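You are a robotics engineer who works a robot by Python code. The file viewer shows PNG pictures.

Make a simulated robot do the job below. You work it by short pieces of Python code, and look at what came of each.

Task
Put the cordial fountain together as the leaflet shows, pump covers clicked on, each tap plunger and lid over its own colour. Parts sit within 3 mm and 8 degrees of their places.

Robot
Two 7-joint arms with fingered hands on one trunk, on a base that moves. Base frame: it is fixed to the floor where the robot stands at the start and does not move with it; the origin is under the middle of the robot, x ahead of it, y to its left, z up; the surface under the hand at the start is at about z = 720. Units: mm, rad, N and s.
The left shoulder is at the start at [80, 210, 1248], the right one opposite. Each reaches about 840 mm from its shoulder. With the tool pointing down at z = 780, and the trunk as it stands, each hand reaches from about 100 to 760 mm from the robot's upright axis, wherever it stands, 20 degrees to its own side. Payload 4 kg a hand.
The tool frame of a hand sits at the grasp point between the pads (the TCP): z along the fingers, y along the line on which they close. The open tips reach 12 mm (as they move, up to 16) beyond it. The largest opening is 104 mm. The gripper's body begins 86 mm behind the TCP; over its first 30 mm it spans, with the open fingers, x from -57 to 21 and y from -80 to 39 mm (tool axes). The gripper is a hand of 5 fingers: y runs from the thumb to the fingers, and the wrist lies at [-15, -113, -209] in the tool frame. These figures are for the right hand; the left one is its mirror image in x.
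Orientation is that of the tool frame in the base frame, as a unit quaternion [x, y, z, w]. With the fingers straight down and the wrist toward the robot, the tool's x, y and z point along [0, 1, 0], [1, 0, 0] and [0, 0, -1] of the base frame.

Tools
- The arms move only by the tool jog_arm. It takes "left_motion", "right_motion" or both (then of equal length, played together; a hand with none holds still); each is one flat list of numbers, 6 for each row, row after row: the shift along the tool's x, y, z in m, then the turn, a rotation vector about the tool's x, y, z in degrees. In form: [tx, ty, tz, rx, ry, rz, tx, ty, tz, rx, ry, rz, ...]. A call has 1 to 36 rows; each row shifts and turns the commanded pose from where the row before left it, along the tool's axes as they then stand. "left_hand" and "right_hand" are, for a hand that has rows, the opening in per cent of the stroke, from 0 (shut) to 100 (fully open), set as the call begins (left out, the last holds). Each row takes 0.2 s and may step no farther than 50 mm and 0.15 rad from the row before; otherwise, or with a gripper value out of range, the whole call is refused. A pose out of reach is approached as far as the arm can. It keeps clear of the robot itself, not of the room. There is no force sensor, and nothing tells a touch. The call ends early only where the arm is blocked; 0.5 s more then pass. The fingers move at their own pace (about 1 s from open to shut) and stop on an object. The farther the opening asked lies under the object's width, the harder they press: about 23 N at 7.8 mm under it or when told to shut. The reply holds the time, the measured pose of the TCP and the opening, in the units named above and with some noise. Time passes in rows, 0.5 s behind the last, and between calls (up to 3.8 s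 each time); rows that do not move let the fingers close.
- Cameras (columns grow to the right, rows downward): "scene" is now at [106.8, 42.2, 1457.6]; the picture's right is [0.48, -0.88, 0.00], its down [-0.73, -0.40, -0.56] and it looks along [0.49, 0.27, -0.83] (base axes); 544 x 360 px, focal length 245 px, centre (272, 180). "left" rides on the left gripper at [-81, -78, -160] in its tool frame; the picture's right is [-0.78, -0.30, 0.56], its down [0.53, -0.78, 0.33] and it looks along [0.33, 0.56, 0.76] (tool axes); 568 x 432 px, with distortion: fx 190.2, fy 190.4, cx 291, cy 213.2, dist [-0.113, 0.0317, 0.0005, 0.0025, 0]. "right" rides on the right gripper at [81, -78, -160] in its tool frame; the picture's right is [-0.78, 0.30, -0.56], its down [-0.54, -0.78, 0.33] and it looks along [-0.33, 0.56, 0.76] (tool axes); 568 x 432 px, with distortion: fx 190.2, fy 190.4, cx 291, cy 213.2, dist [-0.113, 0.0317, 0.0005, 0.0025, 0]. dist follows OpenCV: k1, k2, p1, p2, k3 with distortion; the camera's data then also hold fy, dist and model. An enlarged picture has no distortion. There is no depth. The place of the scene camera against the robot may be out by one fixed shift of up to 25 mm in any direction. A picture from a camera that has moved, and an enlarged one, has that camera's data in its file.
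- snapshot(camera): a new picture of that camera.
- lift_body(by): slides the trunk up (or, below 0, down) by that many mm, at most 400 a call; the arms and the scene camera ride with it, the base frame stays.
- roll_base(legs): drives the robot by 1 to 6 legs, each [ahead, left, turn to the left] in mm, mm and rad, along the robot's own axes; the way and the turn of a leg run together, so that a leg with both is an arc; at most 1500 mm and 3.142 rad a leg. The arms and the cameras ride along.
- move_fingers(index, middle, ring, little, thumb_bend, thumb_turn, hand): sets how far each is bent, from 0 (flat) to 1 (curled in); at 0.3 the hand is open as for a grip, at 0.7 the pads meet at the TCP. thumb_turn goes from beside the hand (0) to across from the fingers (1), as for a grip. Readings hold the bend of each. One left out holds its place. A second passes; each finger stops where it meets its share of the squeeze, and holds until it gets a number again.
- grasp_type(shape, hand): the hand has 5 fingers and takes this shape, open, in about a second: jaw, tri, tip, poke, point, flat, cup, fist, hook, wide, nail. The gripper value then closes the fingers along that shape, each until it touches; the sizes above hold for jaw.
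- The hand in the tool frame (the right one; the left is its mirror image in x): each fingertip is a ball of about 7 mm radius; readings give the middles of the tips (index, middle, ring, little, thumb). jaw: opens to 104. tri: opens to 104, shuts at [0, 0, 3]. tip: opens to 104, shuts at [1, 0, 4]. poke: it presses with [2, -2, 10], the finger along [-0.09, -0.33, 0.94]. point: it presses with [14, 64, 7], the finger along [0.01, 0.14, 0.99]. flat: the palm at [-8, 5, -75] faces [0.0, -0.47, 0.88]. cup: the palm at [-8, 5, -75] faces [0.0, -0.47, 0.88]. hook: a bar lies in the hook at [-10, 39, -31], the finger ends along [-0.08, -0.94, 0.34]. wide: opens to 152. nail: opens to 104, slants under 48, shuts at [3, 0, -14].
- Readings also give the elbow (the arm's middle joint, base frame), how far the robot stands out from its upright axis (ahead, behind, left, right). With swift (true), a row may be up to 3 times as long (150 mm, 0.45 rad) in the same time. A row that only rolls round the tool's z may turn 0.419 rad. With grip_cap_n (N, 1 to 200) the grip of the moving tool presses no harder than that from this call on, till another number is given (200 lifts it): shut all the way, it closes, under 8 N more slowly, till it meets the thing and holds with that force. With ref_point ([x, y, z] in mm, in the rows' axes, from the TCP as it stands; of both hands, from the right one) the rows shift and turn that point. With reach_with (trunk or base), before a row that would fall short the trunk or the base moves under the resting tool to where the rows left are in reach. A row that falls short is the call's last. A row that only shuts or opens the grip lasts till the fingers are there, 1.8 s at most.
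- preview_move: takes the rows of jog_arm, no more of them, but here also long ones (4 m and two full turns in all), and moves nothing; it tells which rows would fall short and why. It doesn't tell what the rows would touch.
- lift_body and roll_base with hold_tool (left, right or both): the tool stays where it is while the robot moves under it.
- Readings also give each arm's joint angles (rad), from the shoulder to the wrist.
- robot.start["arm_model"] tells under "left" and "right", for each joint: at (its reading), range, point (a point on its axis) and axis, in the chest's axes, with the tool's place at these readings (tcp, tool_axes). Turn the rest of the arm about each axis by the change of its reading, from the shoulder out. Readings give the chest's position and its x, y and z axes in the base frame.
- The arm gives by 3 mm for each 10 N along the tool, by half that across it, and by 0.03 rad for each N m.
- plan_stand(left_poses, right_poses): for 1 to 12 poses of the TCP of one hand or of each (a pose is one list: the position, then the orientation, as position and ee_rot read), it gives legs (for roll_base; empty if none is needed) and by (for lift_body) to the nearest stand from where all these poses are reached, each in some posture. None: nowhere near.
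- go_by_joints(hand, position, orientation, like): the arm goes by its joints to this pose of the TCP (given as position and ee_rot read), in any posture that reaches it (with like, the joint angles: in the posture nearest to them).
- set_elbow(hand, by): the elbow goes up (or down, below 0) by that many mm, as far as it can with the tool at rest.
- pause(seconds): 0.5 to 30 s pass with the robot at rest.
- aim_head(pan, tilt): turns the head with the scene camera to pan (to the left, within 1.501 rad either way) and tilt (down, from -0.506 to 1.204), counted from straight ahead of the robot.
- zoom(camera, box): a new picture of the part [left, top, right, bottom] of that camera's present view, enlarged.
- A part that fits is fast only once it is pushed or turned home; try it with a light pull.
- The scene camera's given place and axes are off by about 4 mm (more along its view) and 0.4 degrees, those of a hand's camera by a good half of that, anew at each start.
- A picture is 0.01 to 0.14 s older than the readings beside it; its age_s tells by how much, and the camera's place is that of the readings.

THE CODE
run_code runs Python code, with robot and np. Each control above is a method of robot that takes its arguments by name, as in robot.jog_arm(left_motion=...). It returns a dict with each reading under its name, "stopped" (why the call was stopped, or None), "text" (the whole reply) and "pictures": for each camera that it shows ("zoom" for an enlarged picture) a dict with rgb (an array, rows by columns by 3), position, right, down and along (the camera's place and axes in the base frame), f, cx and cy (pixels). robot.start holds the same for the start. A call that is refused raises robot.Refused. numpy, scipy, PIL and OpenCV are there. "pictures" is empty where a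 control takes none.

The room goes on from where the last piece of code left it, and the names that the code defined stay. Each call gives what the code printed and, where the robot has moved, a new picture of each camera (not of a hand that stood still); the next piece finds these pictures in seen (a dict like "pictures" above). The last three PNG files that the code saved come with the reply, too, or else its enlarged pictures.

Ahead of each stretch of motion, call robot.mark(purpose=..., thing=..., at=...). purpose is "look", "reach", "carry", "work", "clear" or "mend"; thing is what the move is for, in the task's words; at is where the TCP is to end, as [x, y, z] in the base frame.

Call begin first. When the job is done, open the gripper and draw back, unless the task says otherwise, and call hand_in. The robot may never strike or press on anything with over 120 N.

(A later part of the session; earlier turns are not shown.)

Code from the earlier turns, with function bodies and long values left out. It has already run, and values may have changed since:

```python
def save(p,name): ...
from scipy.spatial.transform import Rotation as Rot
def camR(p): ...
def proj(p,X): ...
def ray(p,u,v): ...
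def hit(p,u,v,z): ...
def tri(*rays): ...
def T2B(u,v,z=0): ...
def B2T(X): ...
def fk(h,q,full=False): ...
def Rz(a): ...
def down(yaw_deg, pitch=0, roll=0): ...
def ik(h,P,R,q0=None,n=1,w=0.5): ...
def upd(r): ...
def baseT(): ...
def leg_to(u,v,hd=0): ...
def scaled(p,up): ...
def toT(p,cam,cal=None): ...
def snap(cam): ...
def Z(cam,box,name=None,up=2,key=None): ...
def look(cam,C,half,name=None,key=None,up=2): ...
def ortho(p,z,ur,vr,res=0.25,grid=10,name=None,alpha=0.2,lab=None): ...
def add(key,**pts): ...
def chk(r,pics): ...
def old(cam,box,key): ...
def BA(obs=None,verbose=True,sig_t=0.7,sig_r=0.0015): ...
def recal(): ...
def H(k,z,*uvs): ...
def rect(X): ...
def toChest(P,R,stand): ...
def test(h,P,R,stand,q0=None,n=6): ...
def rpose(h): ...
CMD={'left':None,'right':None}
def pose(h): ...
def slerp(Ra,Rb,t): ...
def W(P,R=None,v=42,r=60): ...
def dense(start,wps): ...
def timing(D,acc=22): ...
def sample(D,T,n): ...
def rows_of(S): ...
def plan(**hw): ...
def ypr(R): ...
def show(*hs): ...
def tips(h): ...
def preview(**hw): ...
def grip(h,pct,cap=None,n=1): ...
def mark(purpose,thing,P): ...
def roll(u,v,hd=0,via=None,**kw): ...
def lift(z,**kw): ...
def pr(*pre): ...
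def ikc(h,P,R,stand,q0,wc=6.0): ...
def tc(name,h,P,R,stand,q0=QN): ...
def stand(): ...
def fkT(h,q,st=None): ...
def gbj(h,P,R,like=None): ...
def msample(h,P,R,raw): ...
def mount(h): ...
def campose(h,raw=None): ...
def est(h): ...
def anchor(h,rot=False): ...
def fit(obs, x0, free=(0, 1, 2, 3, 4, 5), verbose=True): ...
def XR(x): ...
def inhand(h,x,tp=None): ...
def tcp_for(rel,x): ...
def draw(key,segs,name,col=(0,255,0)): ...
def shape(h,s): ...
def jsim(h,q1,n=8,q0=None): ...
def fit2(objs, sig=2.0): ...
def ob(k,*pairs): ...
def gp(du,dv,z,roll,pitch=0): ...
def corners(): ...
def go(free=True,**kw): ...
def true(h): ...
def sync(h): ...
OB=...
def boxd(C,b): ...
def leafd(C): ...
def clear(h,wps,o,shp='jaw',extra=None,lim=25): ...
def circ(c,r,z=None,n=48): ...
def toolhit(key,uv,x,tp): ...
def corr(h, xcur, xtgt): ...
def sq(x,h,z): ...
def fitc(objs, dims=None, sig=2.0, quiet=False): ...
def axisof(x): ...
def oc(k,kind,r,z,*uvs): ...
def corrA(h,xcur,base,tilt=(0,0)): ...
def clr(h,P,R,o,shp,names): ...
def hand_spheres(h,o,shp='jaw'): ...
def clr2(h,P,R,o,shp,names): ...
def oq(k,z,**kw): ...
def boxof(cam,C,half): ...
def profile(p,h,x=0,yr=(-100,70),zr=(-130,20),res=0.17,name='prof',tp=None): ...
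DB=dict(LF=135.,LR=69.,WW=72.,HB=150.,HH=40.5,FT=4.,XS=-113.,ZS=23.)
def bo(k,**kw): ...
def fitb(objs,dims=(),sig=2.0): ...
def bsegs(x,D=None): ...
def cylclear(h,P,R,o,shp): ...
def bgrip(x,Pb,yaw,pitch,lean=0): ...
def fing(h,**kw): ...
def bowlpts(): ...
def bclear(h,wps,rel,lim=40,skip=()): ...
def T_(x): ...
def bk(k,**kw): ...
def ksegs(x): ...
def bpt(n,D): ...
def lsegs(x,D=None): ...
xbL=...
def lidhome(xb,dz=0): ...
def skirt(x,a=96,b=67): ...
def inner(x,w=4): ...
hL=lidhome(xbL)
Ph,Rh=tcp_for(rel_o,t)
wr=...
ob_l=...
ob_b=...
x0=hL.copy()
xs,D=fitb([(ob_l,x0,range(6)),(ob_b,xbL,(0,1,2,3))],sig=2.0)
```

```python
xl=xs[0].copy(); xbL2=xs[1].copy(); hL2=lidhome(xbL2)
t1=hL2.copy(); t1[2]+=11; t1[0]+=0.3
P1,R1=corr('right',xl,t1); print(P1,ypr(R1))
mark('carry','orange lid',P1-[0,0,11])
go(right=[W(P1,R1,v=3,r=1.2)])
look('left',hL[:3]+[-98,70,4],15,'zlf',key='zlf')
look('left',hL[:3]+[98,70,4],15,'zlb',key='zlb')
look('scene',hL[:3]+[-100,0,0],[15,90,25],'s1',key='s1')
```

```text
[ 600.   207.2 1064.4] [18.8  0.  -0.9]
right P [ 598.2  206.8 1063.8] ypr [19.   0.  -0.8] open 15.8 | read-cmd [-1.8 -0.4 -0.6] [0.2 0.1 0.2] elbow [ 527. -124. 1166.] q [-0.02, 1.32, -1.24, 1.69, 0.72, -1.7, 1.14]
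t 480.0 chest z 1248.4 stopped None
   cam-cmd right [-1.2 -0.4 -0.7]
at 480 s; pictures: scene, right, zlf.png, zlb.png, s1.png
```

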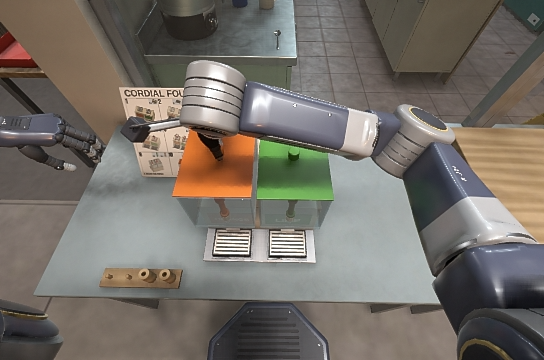

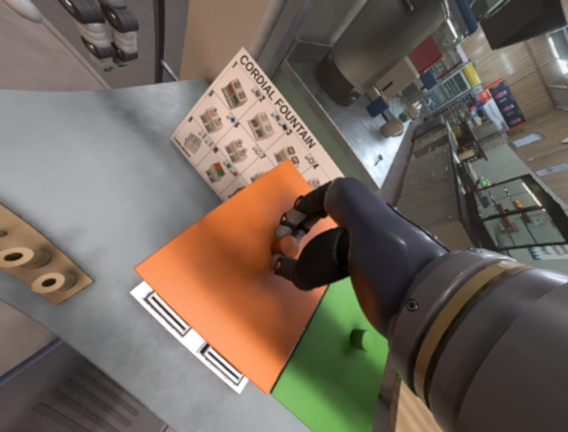

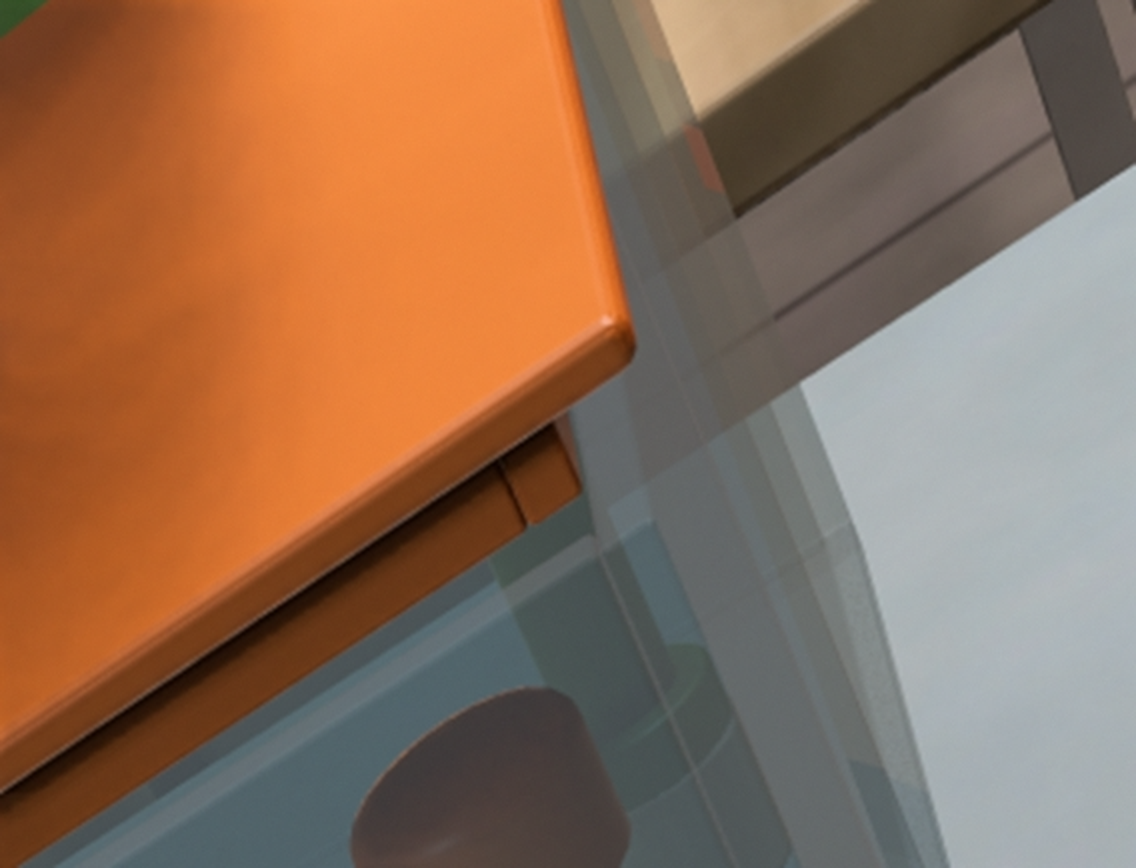

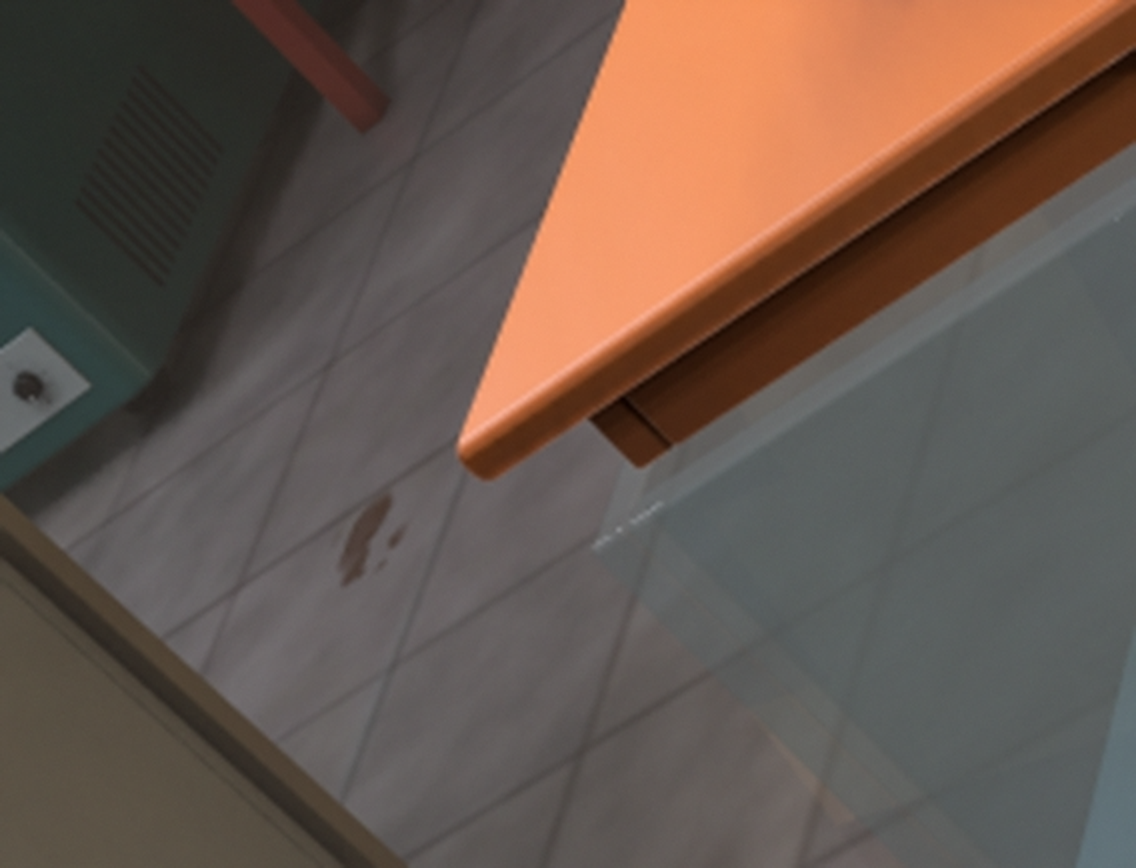

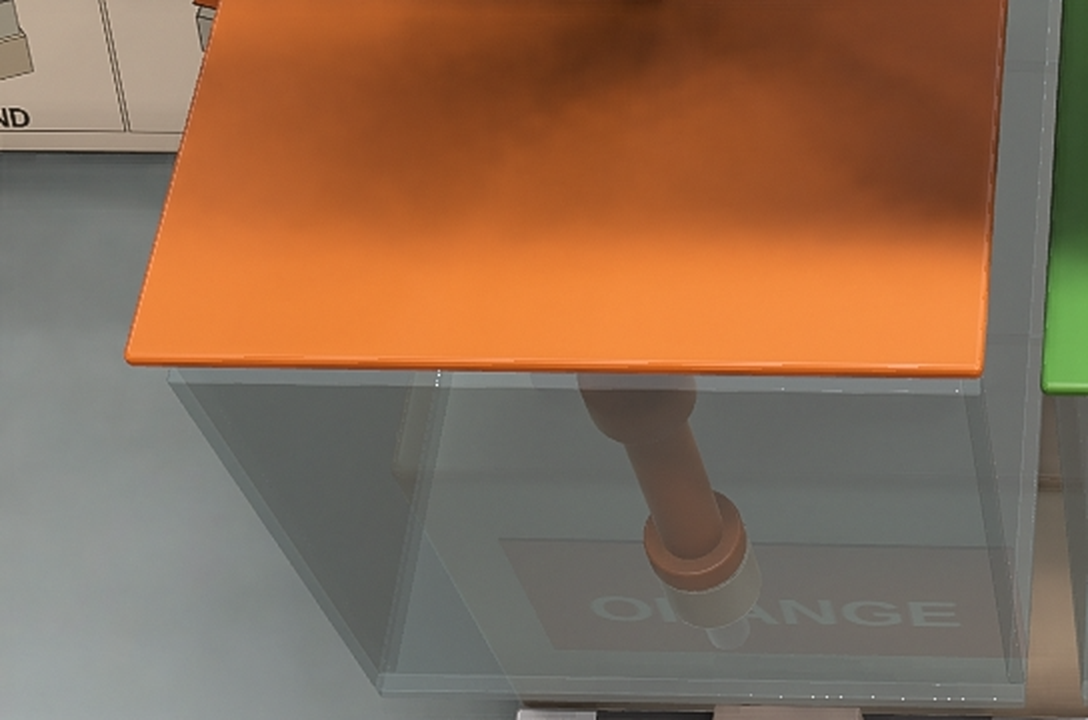

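```python
ob_l=bo('s1',lFL=(126,353),lFR=(982,367))+bo('zlf',lFL=(623,315))+bo('zlb',lBL=(457,447))+[('zlf',(-97.3,67.5,-11.5),np.array((582,490.))),('zlb',(97.3,67.5,-11.5),np.array((640,469.)))]
ob_b=bo('zlf',tFL=(652,520))+bo('zlb',tBL=(591,548))+bo('s1',tFL=(167,381),tFR=(980,394),bFL=(382,695),bFR=(1024,703))
x0=t1.copy()
xs,D=fitb([(ob_l,x0,range(6)),(ob_b,xbL2,(0,1,2))],sig=2.0)
print(lidhome(xs[1]), xs[0]-lidhome(xs[1]))
```

```text
fit [ 599.4  205.3 1049.5   -0.     0.2    0.7]
fit [632.5 204.4 888.2  -0.3   0.    0. ]
{}
res [('s1', 'lFL', 3), ('s1', 'lFR', 3), ('zlf', 'lFL', 1), ('zlb', 'lBL', 9), ('zlf', '.', 2), ('zlb', '.', 8), ('zlf', 'tFL', 2), ('zlb', 'tBL', 1), ('s1', 'tFL', 2), ('s1', 'tFR', 3), ('s1', 'bFL', 2), ('s1', 'bFR', 1)] shifts {'s1': [0.4, -0.6, -0.3], 'zlf': [0.0, 0.3, 0.4], 'zlb': [-0.4, 0.3, -0.0]}
[ 600.2  204.5 1039.5   -0.3    0.     0. ] [-0.8  0.7 10.1  0.3  0.2  0.7]
at 480 s; pictures: none, as the robot has not moved
```

```python
Pc,Rc=CMD['right']
Rn=Rz(np.radians(-0.25))@Rot.from_rotvec([np.radians(-0.4),0,0]).as_matrix()@Rc
mark('carry','orange lid',Pc+[1,-0.7,-10])
go(right=[W(Pc+[1.0,-0.7,-0.3],Rn,v=1.2,r=5),W(Pc+[1.0,-0.7,-6],Rn,v=1.6,r=5)],free=False)
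look('left',hL[:3]+[-98,70,4],15,'zlf',key='zlf')
look('left',hL[:3]+[98,70,4],15,'zlb',key='zlb')
look('scene',hL[:3]+[-100,0,0],[15,90,25],'s1',key='s1')
```

```text
5 rows: every row is in reach
right P [ 600.8  206.9 1058.2] ypr [18.6  0.3 -1.3] open 15.0 | read-cmd [-0.2  0.4 -0.2] [-0.   0.2  0.1] elbow [ 528. -122. 1167.] q [-0.03, 1.31, -1.25, 1.67, 0.7, -1.7, 1.14]
t 481.4 chest z 1248.4 stopped None
   cam-cmd right [-0.  -0.6 -1.6]
at 481 s; pictures: scene, right, zlf.png, zlb.png, s1.png
```

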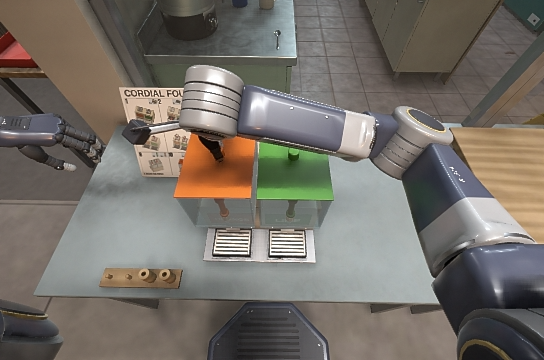

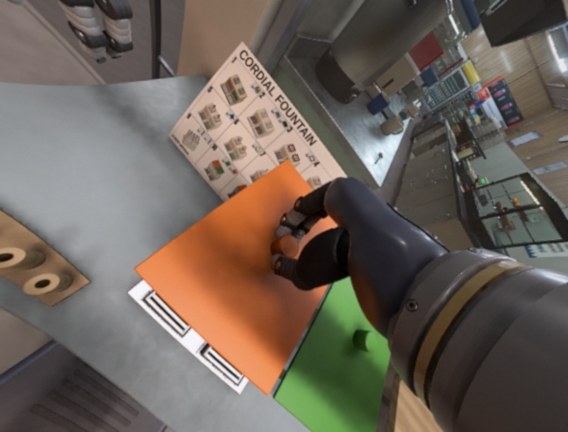

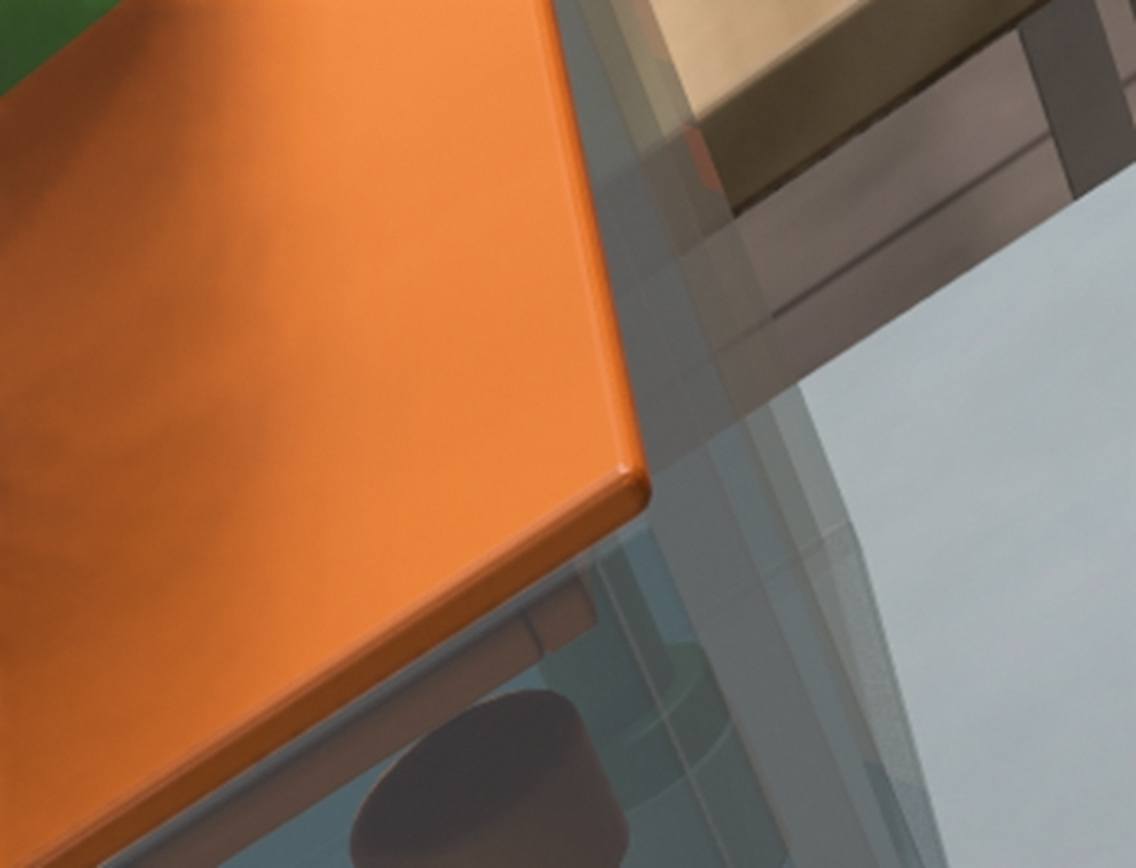

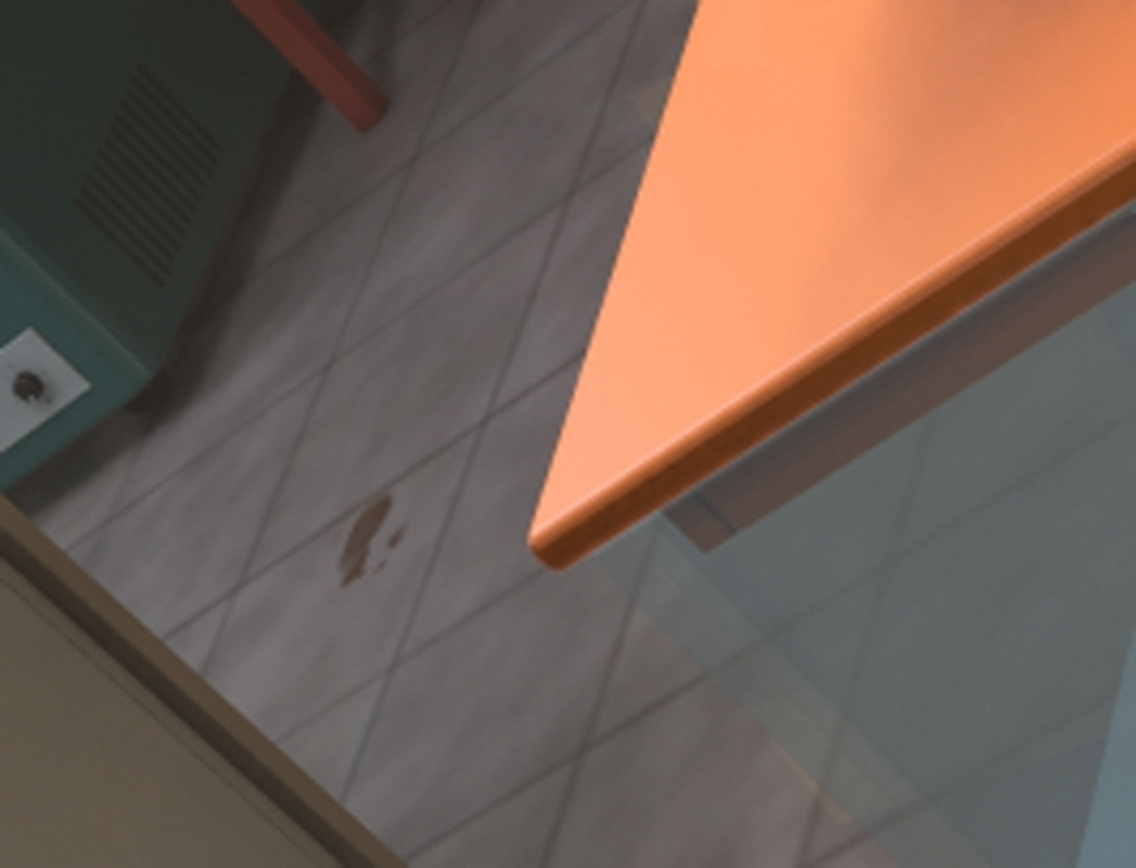

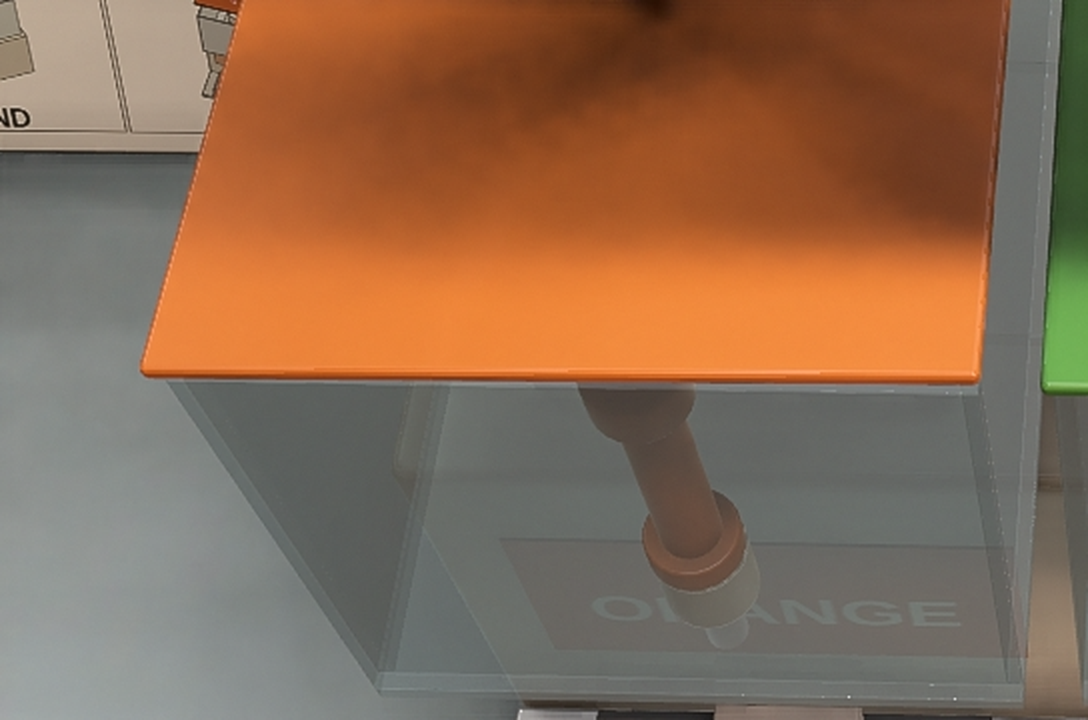

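```python
look('left',hL[:3]+[0,30,0],[105,50,30],'l0',key='l0')
look('right',hL[:3]+[0,0,5],[108,85,15],'r0',key='r0')
look('scene',hL[:3]+[-100,-75,0],[15,20,15],'s2',key='s2')
```

```text
at 481 s; pictures: l0.png, r0.png, s2.png
```

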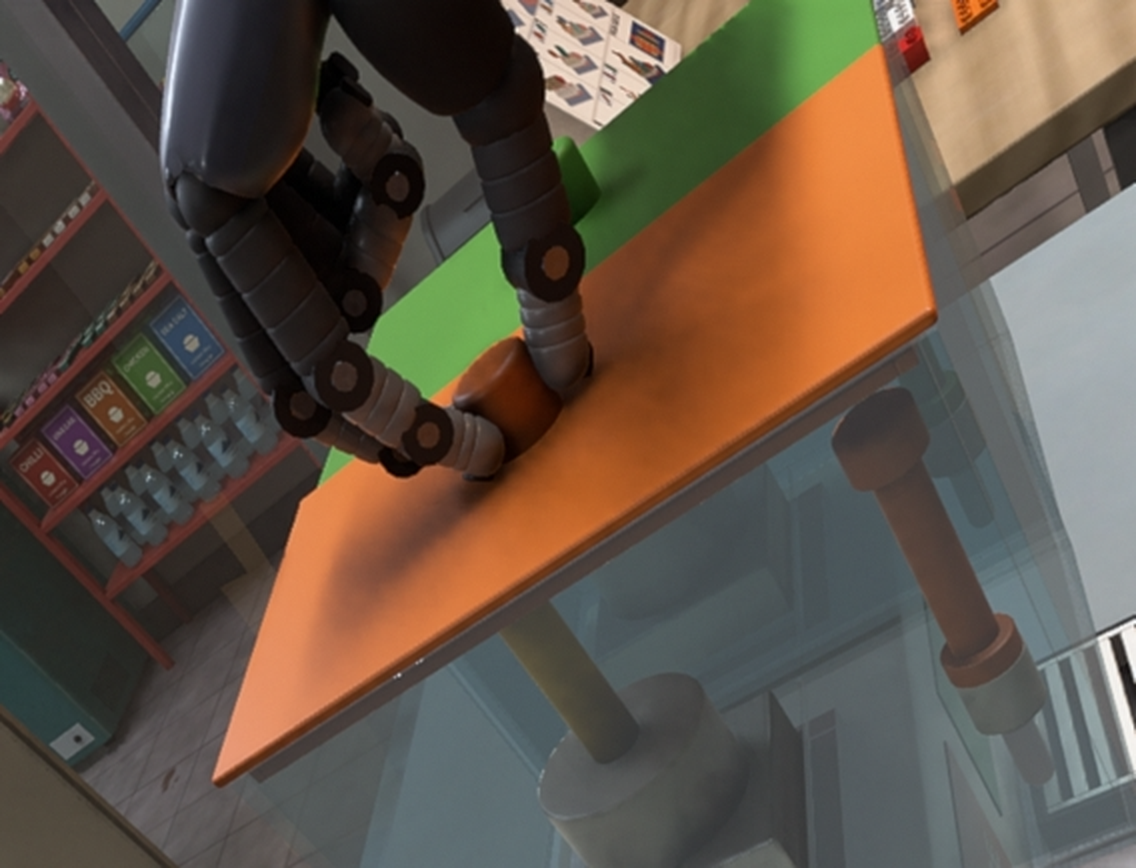

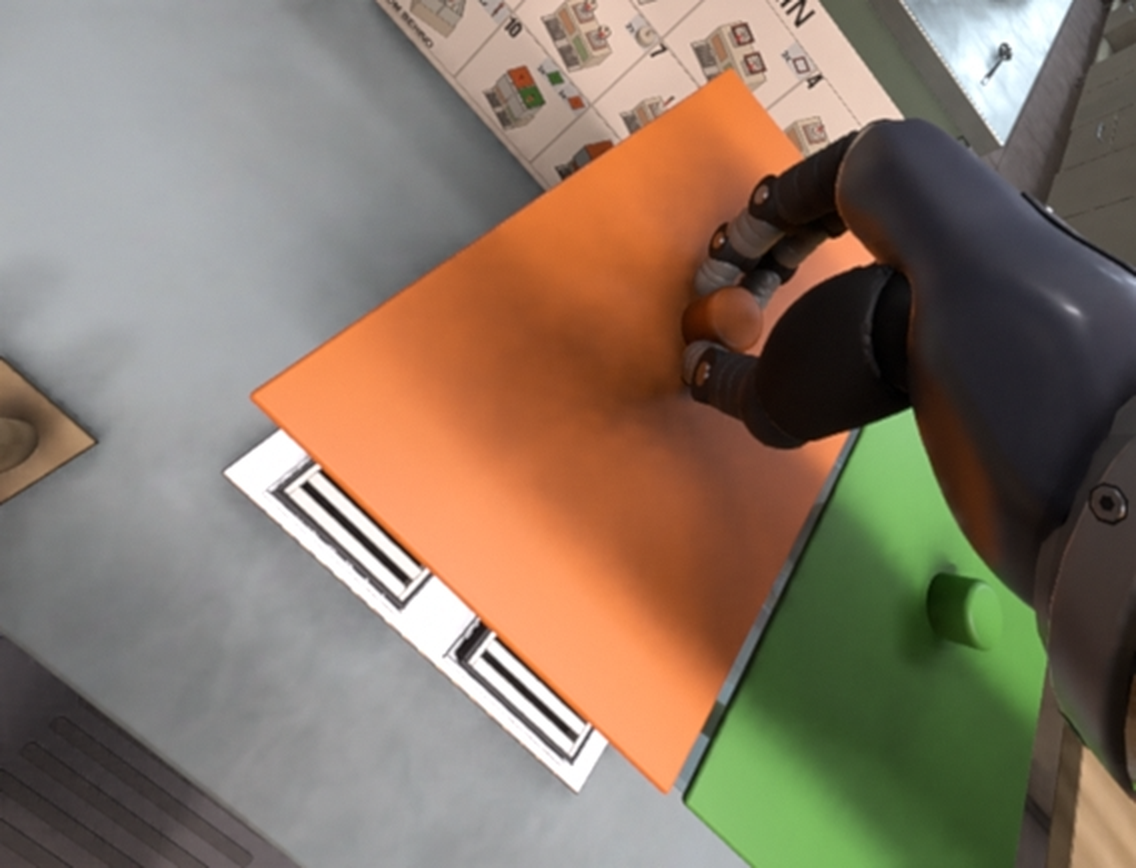

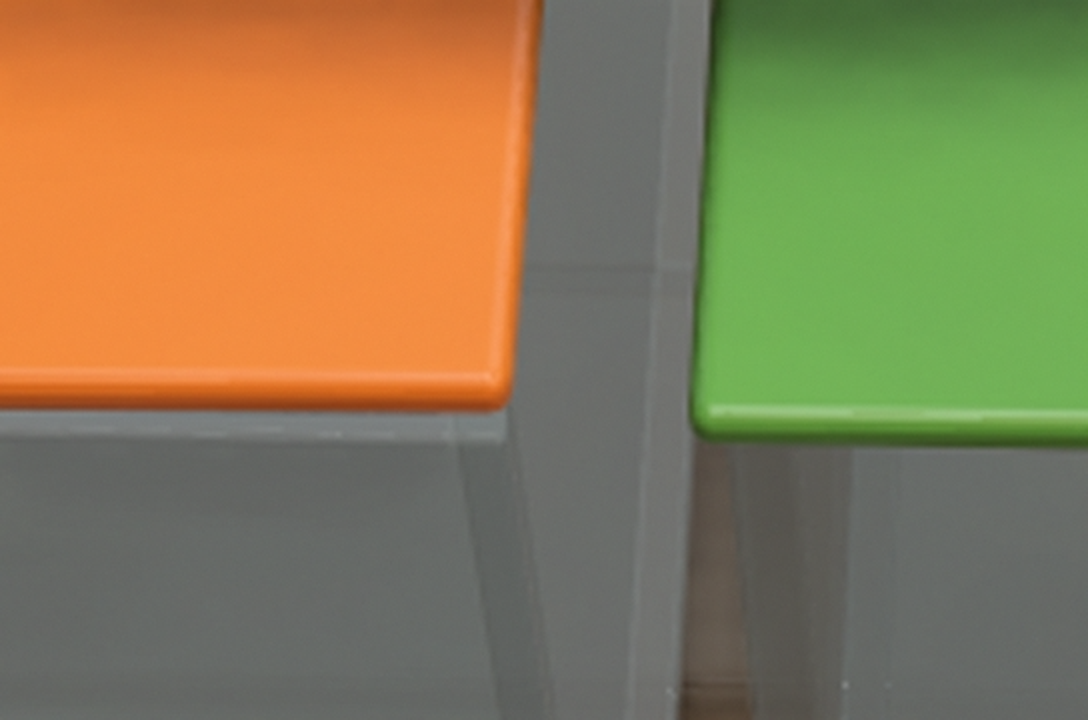

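```python
ob_l=bo('s1',lFL=(141,370),lFR=(979,373))+bo('zlf',lFL=(639,462))+bo('zlb',lBL=(528,539))+bo('l0',lFR=(879,44),lFL=(935,309),lBL=(213,778),lBR=(300,502))+bo('r0',lBL=(730,69),lFL=(251,397),lFR=(669,795))+bo('s2',lFR=(511,383))
ob_b=bo('zlf',tFL=(650,523))+bo('s1',tFL=(166,381),tFR=(978,394),bFL=(380,695),bFR=(1022,703))+bo('s2',tFR=(504,440))
xs,D=fitb([(ob_l,hL2,range(6)),(ob_b,xbL2,(0,1,2))],sig=2.0)
print(lidhome(xs[1]), xs[0]-lidhome(xs[1]))
p,R=XR(xs[0]); pb,Rb=XR(xs[1])
print((skirt(xs[0],97.3,67.5)[0]-pb)@Rb-[(DB['LR']-DB['LF'])/2,0,DB['HB']])
```

```text
fit [ 600.9  204.7 1043.6   -0.6    0.1   -2. ]
fit [632.5 204.5 887.5  -0.3   0.    0. ]
{}
res [('s1', 'lFL', 2), ('s1', 'lFR', 0), ('zlf', 'lFL', 1), ('zlb', 'lBL', 0), ('l0', 'lFR', 1), ('l0', 'lFL', 1), ('l0', 'lBL', 2), ('l0', 'lBR', 2), ('r0', 'lBL', 2), ('r0', 'lFL', 2), ('r0', 'lFR', 1), ('s2', 'lFR', 1), ('zlf', 'tFL', 1), ('s1', 'tFL', 1), ('s1', 'tFR', 2), ('s1', 'bFL', 1), ('s1', 'bFR', 1), ('s2', 'tFR', 1)] shifts {'s1': [0.5, -1.0, -0.5], 'zlf': [-0.2, 0.2, -0.4], 'zlb': [-0.0, 0.1, -0.2], 'l0': [-0.3, 0.6, 0.3], 'r0': [-0.4, 1.0, 0.7], 's2': [0.5, -0.9, 0.2]}
[ 600.1  204.7 1038.8   -0.3    0.     0. ] [ 0.8  0.   4.8 -0.2  0.1 -2. ]
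[[-96.3  67.5  -5.3]
 [-96.8 -67.4  -0.6]
 [ 97.8 -68.2  -1.1]
 [ 98.3  66.7  -5.8]
 [-96.3  67.5  -5.3]]
at 481 s; pictures: none, as the robot has not moved
```

```python
Pc,Rc=CMD['right']
Rn=Rz(np.radians(0.15))@Rot.from_rotvec([np.radians(0.5),0,0]).as_matrix()@Rc
mark('carry','orange lid',Pc+[-0.4,1.2,-1])
go(right=[W(Pc+[-0.2,0.6,1.2],Rn,v=1.5,r=5),W(Pc+[-0.4,1.3,0.8],Rn,v=1.0,r=5),W(Pc+[-0.4,1.3,-1.0],Rn,v=1.6,r=5)],free=False)
look('left',hL[:3]+[0,30,0],[105,50,30],'l0',key='l0')
look('scene',hL[:3]+[-100,0,0],[15,90,25],'s1',key='s1')
look('scene',hL[:3]+[-100,-75,0],[15,20,15],'s2',key='s2')
```

```text
right P [ 600.   208.1 1056.7] ypr [18.5  0.3 -0.9] open 14.6 | read-cmd [-0.6  0.3 -0.7] [-0.1  0.2 -0.2] elbow [ 527. -120. 1165.] q [-0.02, 1.31, -1.25, 1.68, 0.7, -1.69, 1.15]
t 482.2 chest z 1248.4 stopped None
   cam-cmd right [-0.8 -1.6 -1. ]
at 482 s; pictures: scene, l0.png, s1.png, s2.png
```

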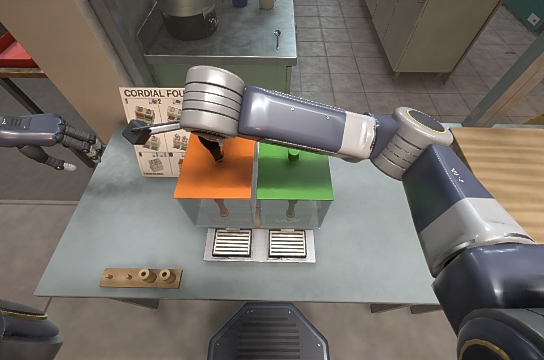

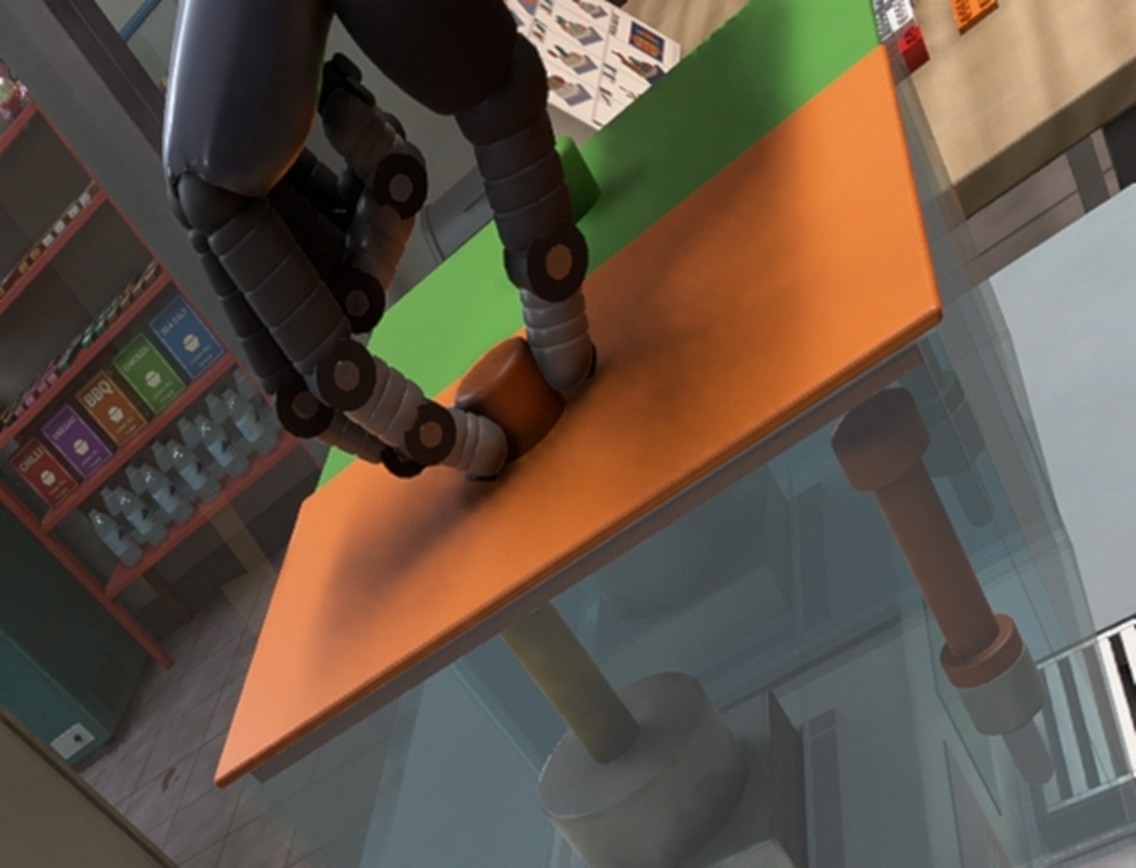

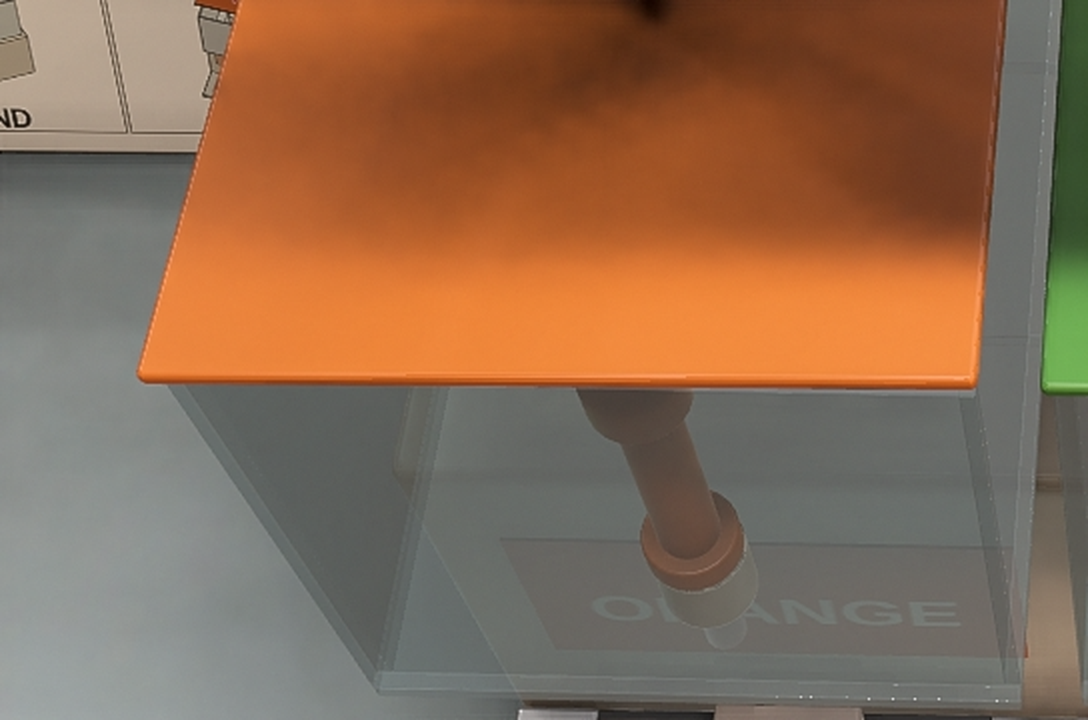

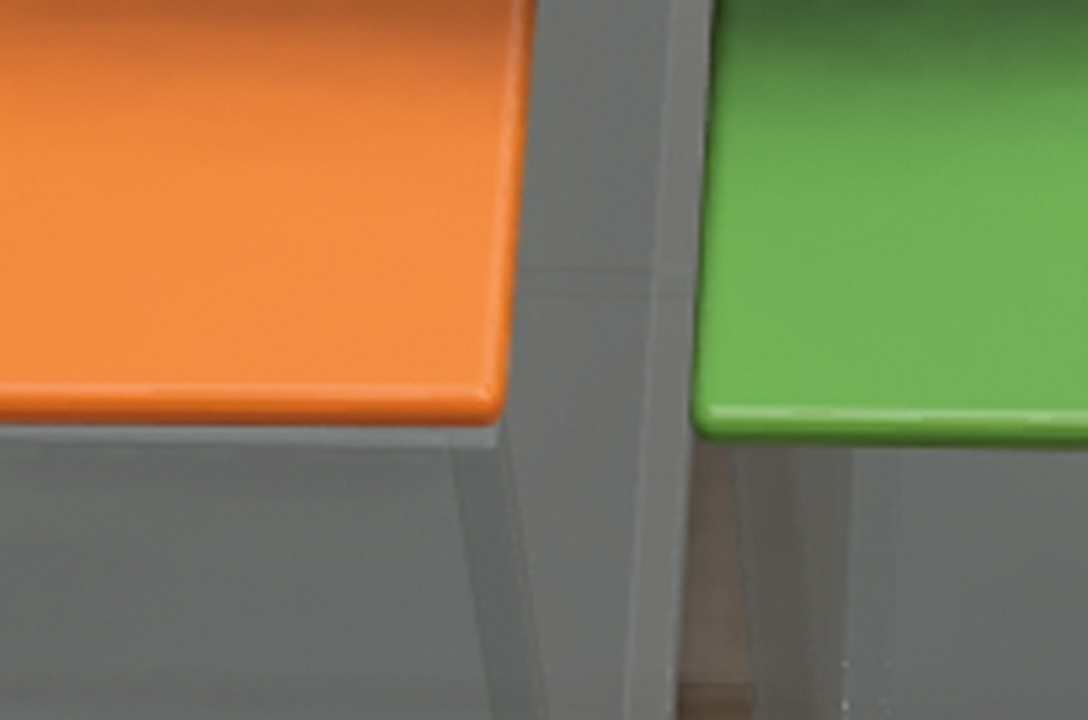

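```python
Pc,Rc=CMD['right']
go(right=[W(Pc+[0.2,-0.2,-2.5],Rc,v=1.3,r=5)],free=False)
look('left',hL[:3]+[0,30,0],[105,50,30],'l0',key='l0')
look('scene',hL[:3]+[-100,0,0],[15,90,25],'s1',key='s1')
look('scene',hL[:3]+[-100,-75,0],[15,20,15],'s2',key='s2')
```

```text
right P [ 598.6  207.5 1053.6] ypr [18.6  0.  -0.8] open 14.6 | read-cmd [-2.2 -0.1 -1.3] [ 0.1  0.1 -0.1] elbow [ 530. -122. 1162.] q [-0.02, 1.3, -1.26, 1.68, 0.7, -1.69, 1.15]
t 483.2 chest z 1248.4 stopped None
   cam-cmd right [-1.1 -1.7  0.3]
at 483 s; pictures: scene, l0.png, s1.png, s2.png
```

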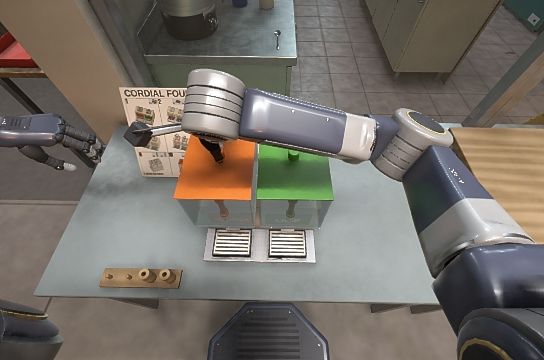

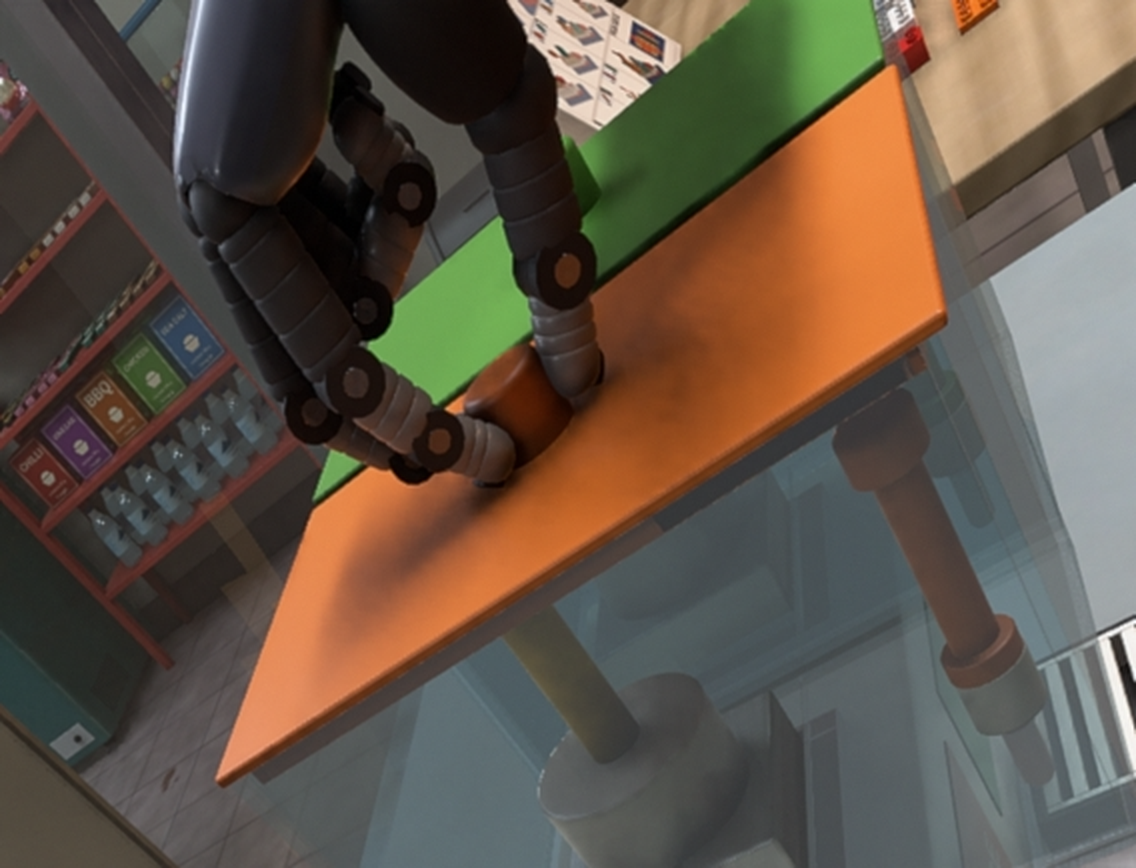

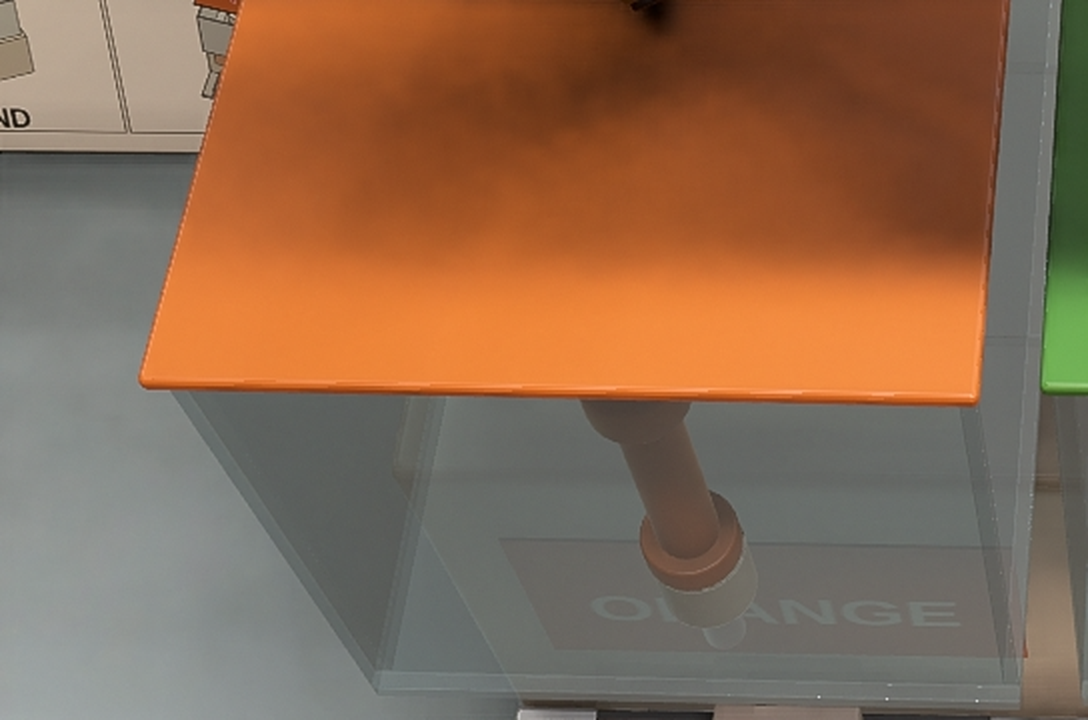

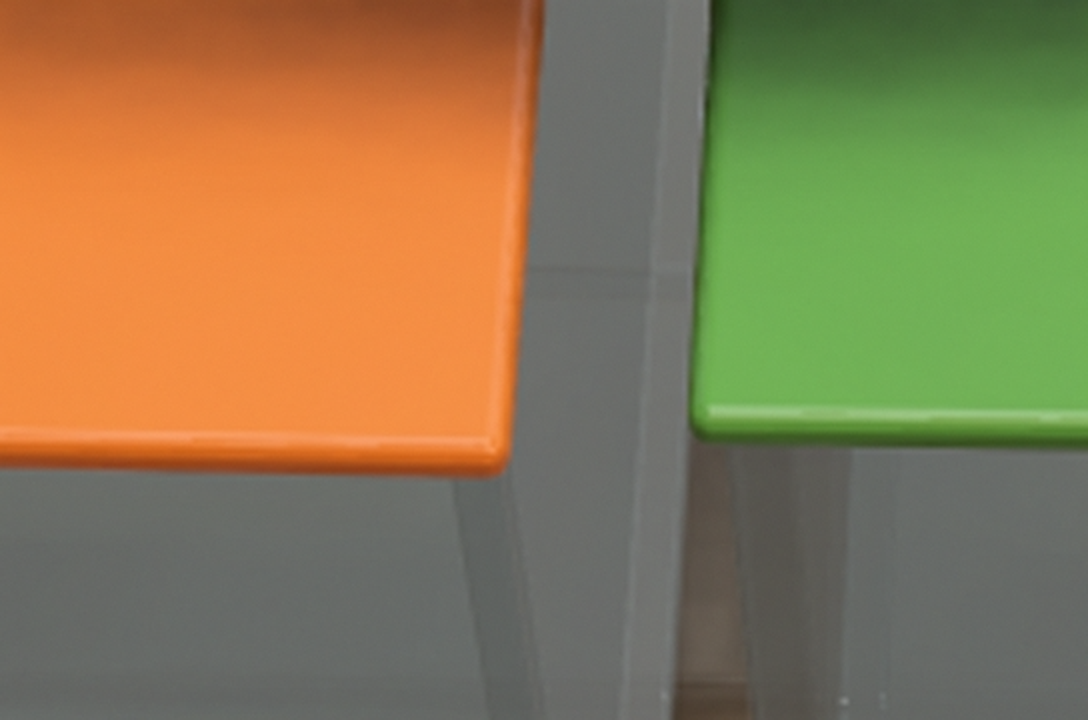

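```python
Pc,Rc=CMD['right']
RpR=down(65,-15)
wr=[W(Pc+[0,0,32],Rc,v=15),W([595,150,1120],Rc,v=35),W([585,-90,1125],slerp(Rc,RpR,0.6)),W([580,-290,1010],RpR)]
OB['lidO']=((495,129,1030),(706,281,1041))
clear('right',wr,60,'tri')
print(preview(right=wr))
mark('clear','orange lid',wr[-1]['P'])
grip('right',46,cap=200,n=2)
go(right=wr,free=False)
look('scene',[590,125,930],[120,180,130],'s0',key='s0')
look('left',[590,205,930],[120,80,130],'l0',key='l0')
look('right',[590,46,930],[120,80,130],'r0',key='r0')
```

```text
near tuL 23 at [601.0, 208.0, 1055.0] part [-9.0, 37.0, 4.0]
  near bowlL 7 at [601.0, 208.0, 1055.0] part [-9.0, 37.0, 4.0]
  near lidO 3 at [601.0, 208.0, 1055.0] part [-9.0, 37.0, 4.0]
17 rows: every row is in reach
True
right P [ 598.8  207.3 1053.3] ypr [18.6  0.1 -0.8] open 48.3 | read-cmd [-2.  -0.3 -1.6] [-0.   0.1 -0.1] elbow [ 530. -122. 1162.] q [-0.02, 1.3, -1.26, 1.68, 0.7, -1.69, 1.15]
t 484.9 chest z 1248.4 stopped None
[[9.6, 31.6, 4.0], [-8.6, 31.3, 3.7], [-24.6, -6.9, -56.5], [-36.9, -7.6, -63.0], [0.3, -31.8, 3.5]]
17 rows: every row is in reach
right P [ 579.  -292.1 1008.5] ypr [ 65.2 -15.3   0.3] open 48.3 | read-cmd [-1.  -2.1 -1.5] [0.4 0.1 0.2] elbow [ 270. -340. 1054.] q [1.38, 0.93, -0.86, 1.34, 1.66, -1.82, -1.27]
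t 489.6 chest z 1246.4 stopped None
   cam-cmd right [-1.2 -2.8 -1.1]
at 490 s; pictures: scene, right, s0.png, l0.png, r0.png
```

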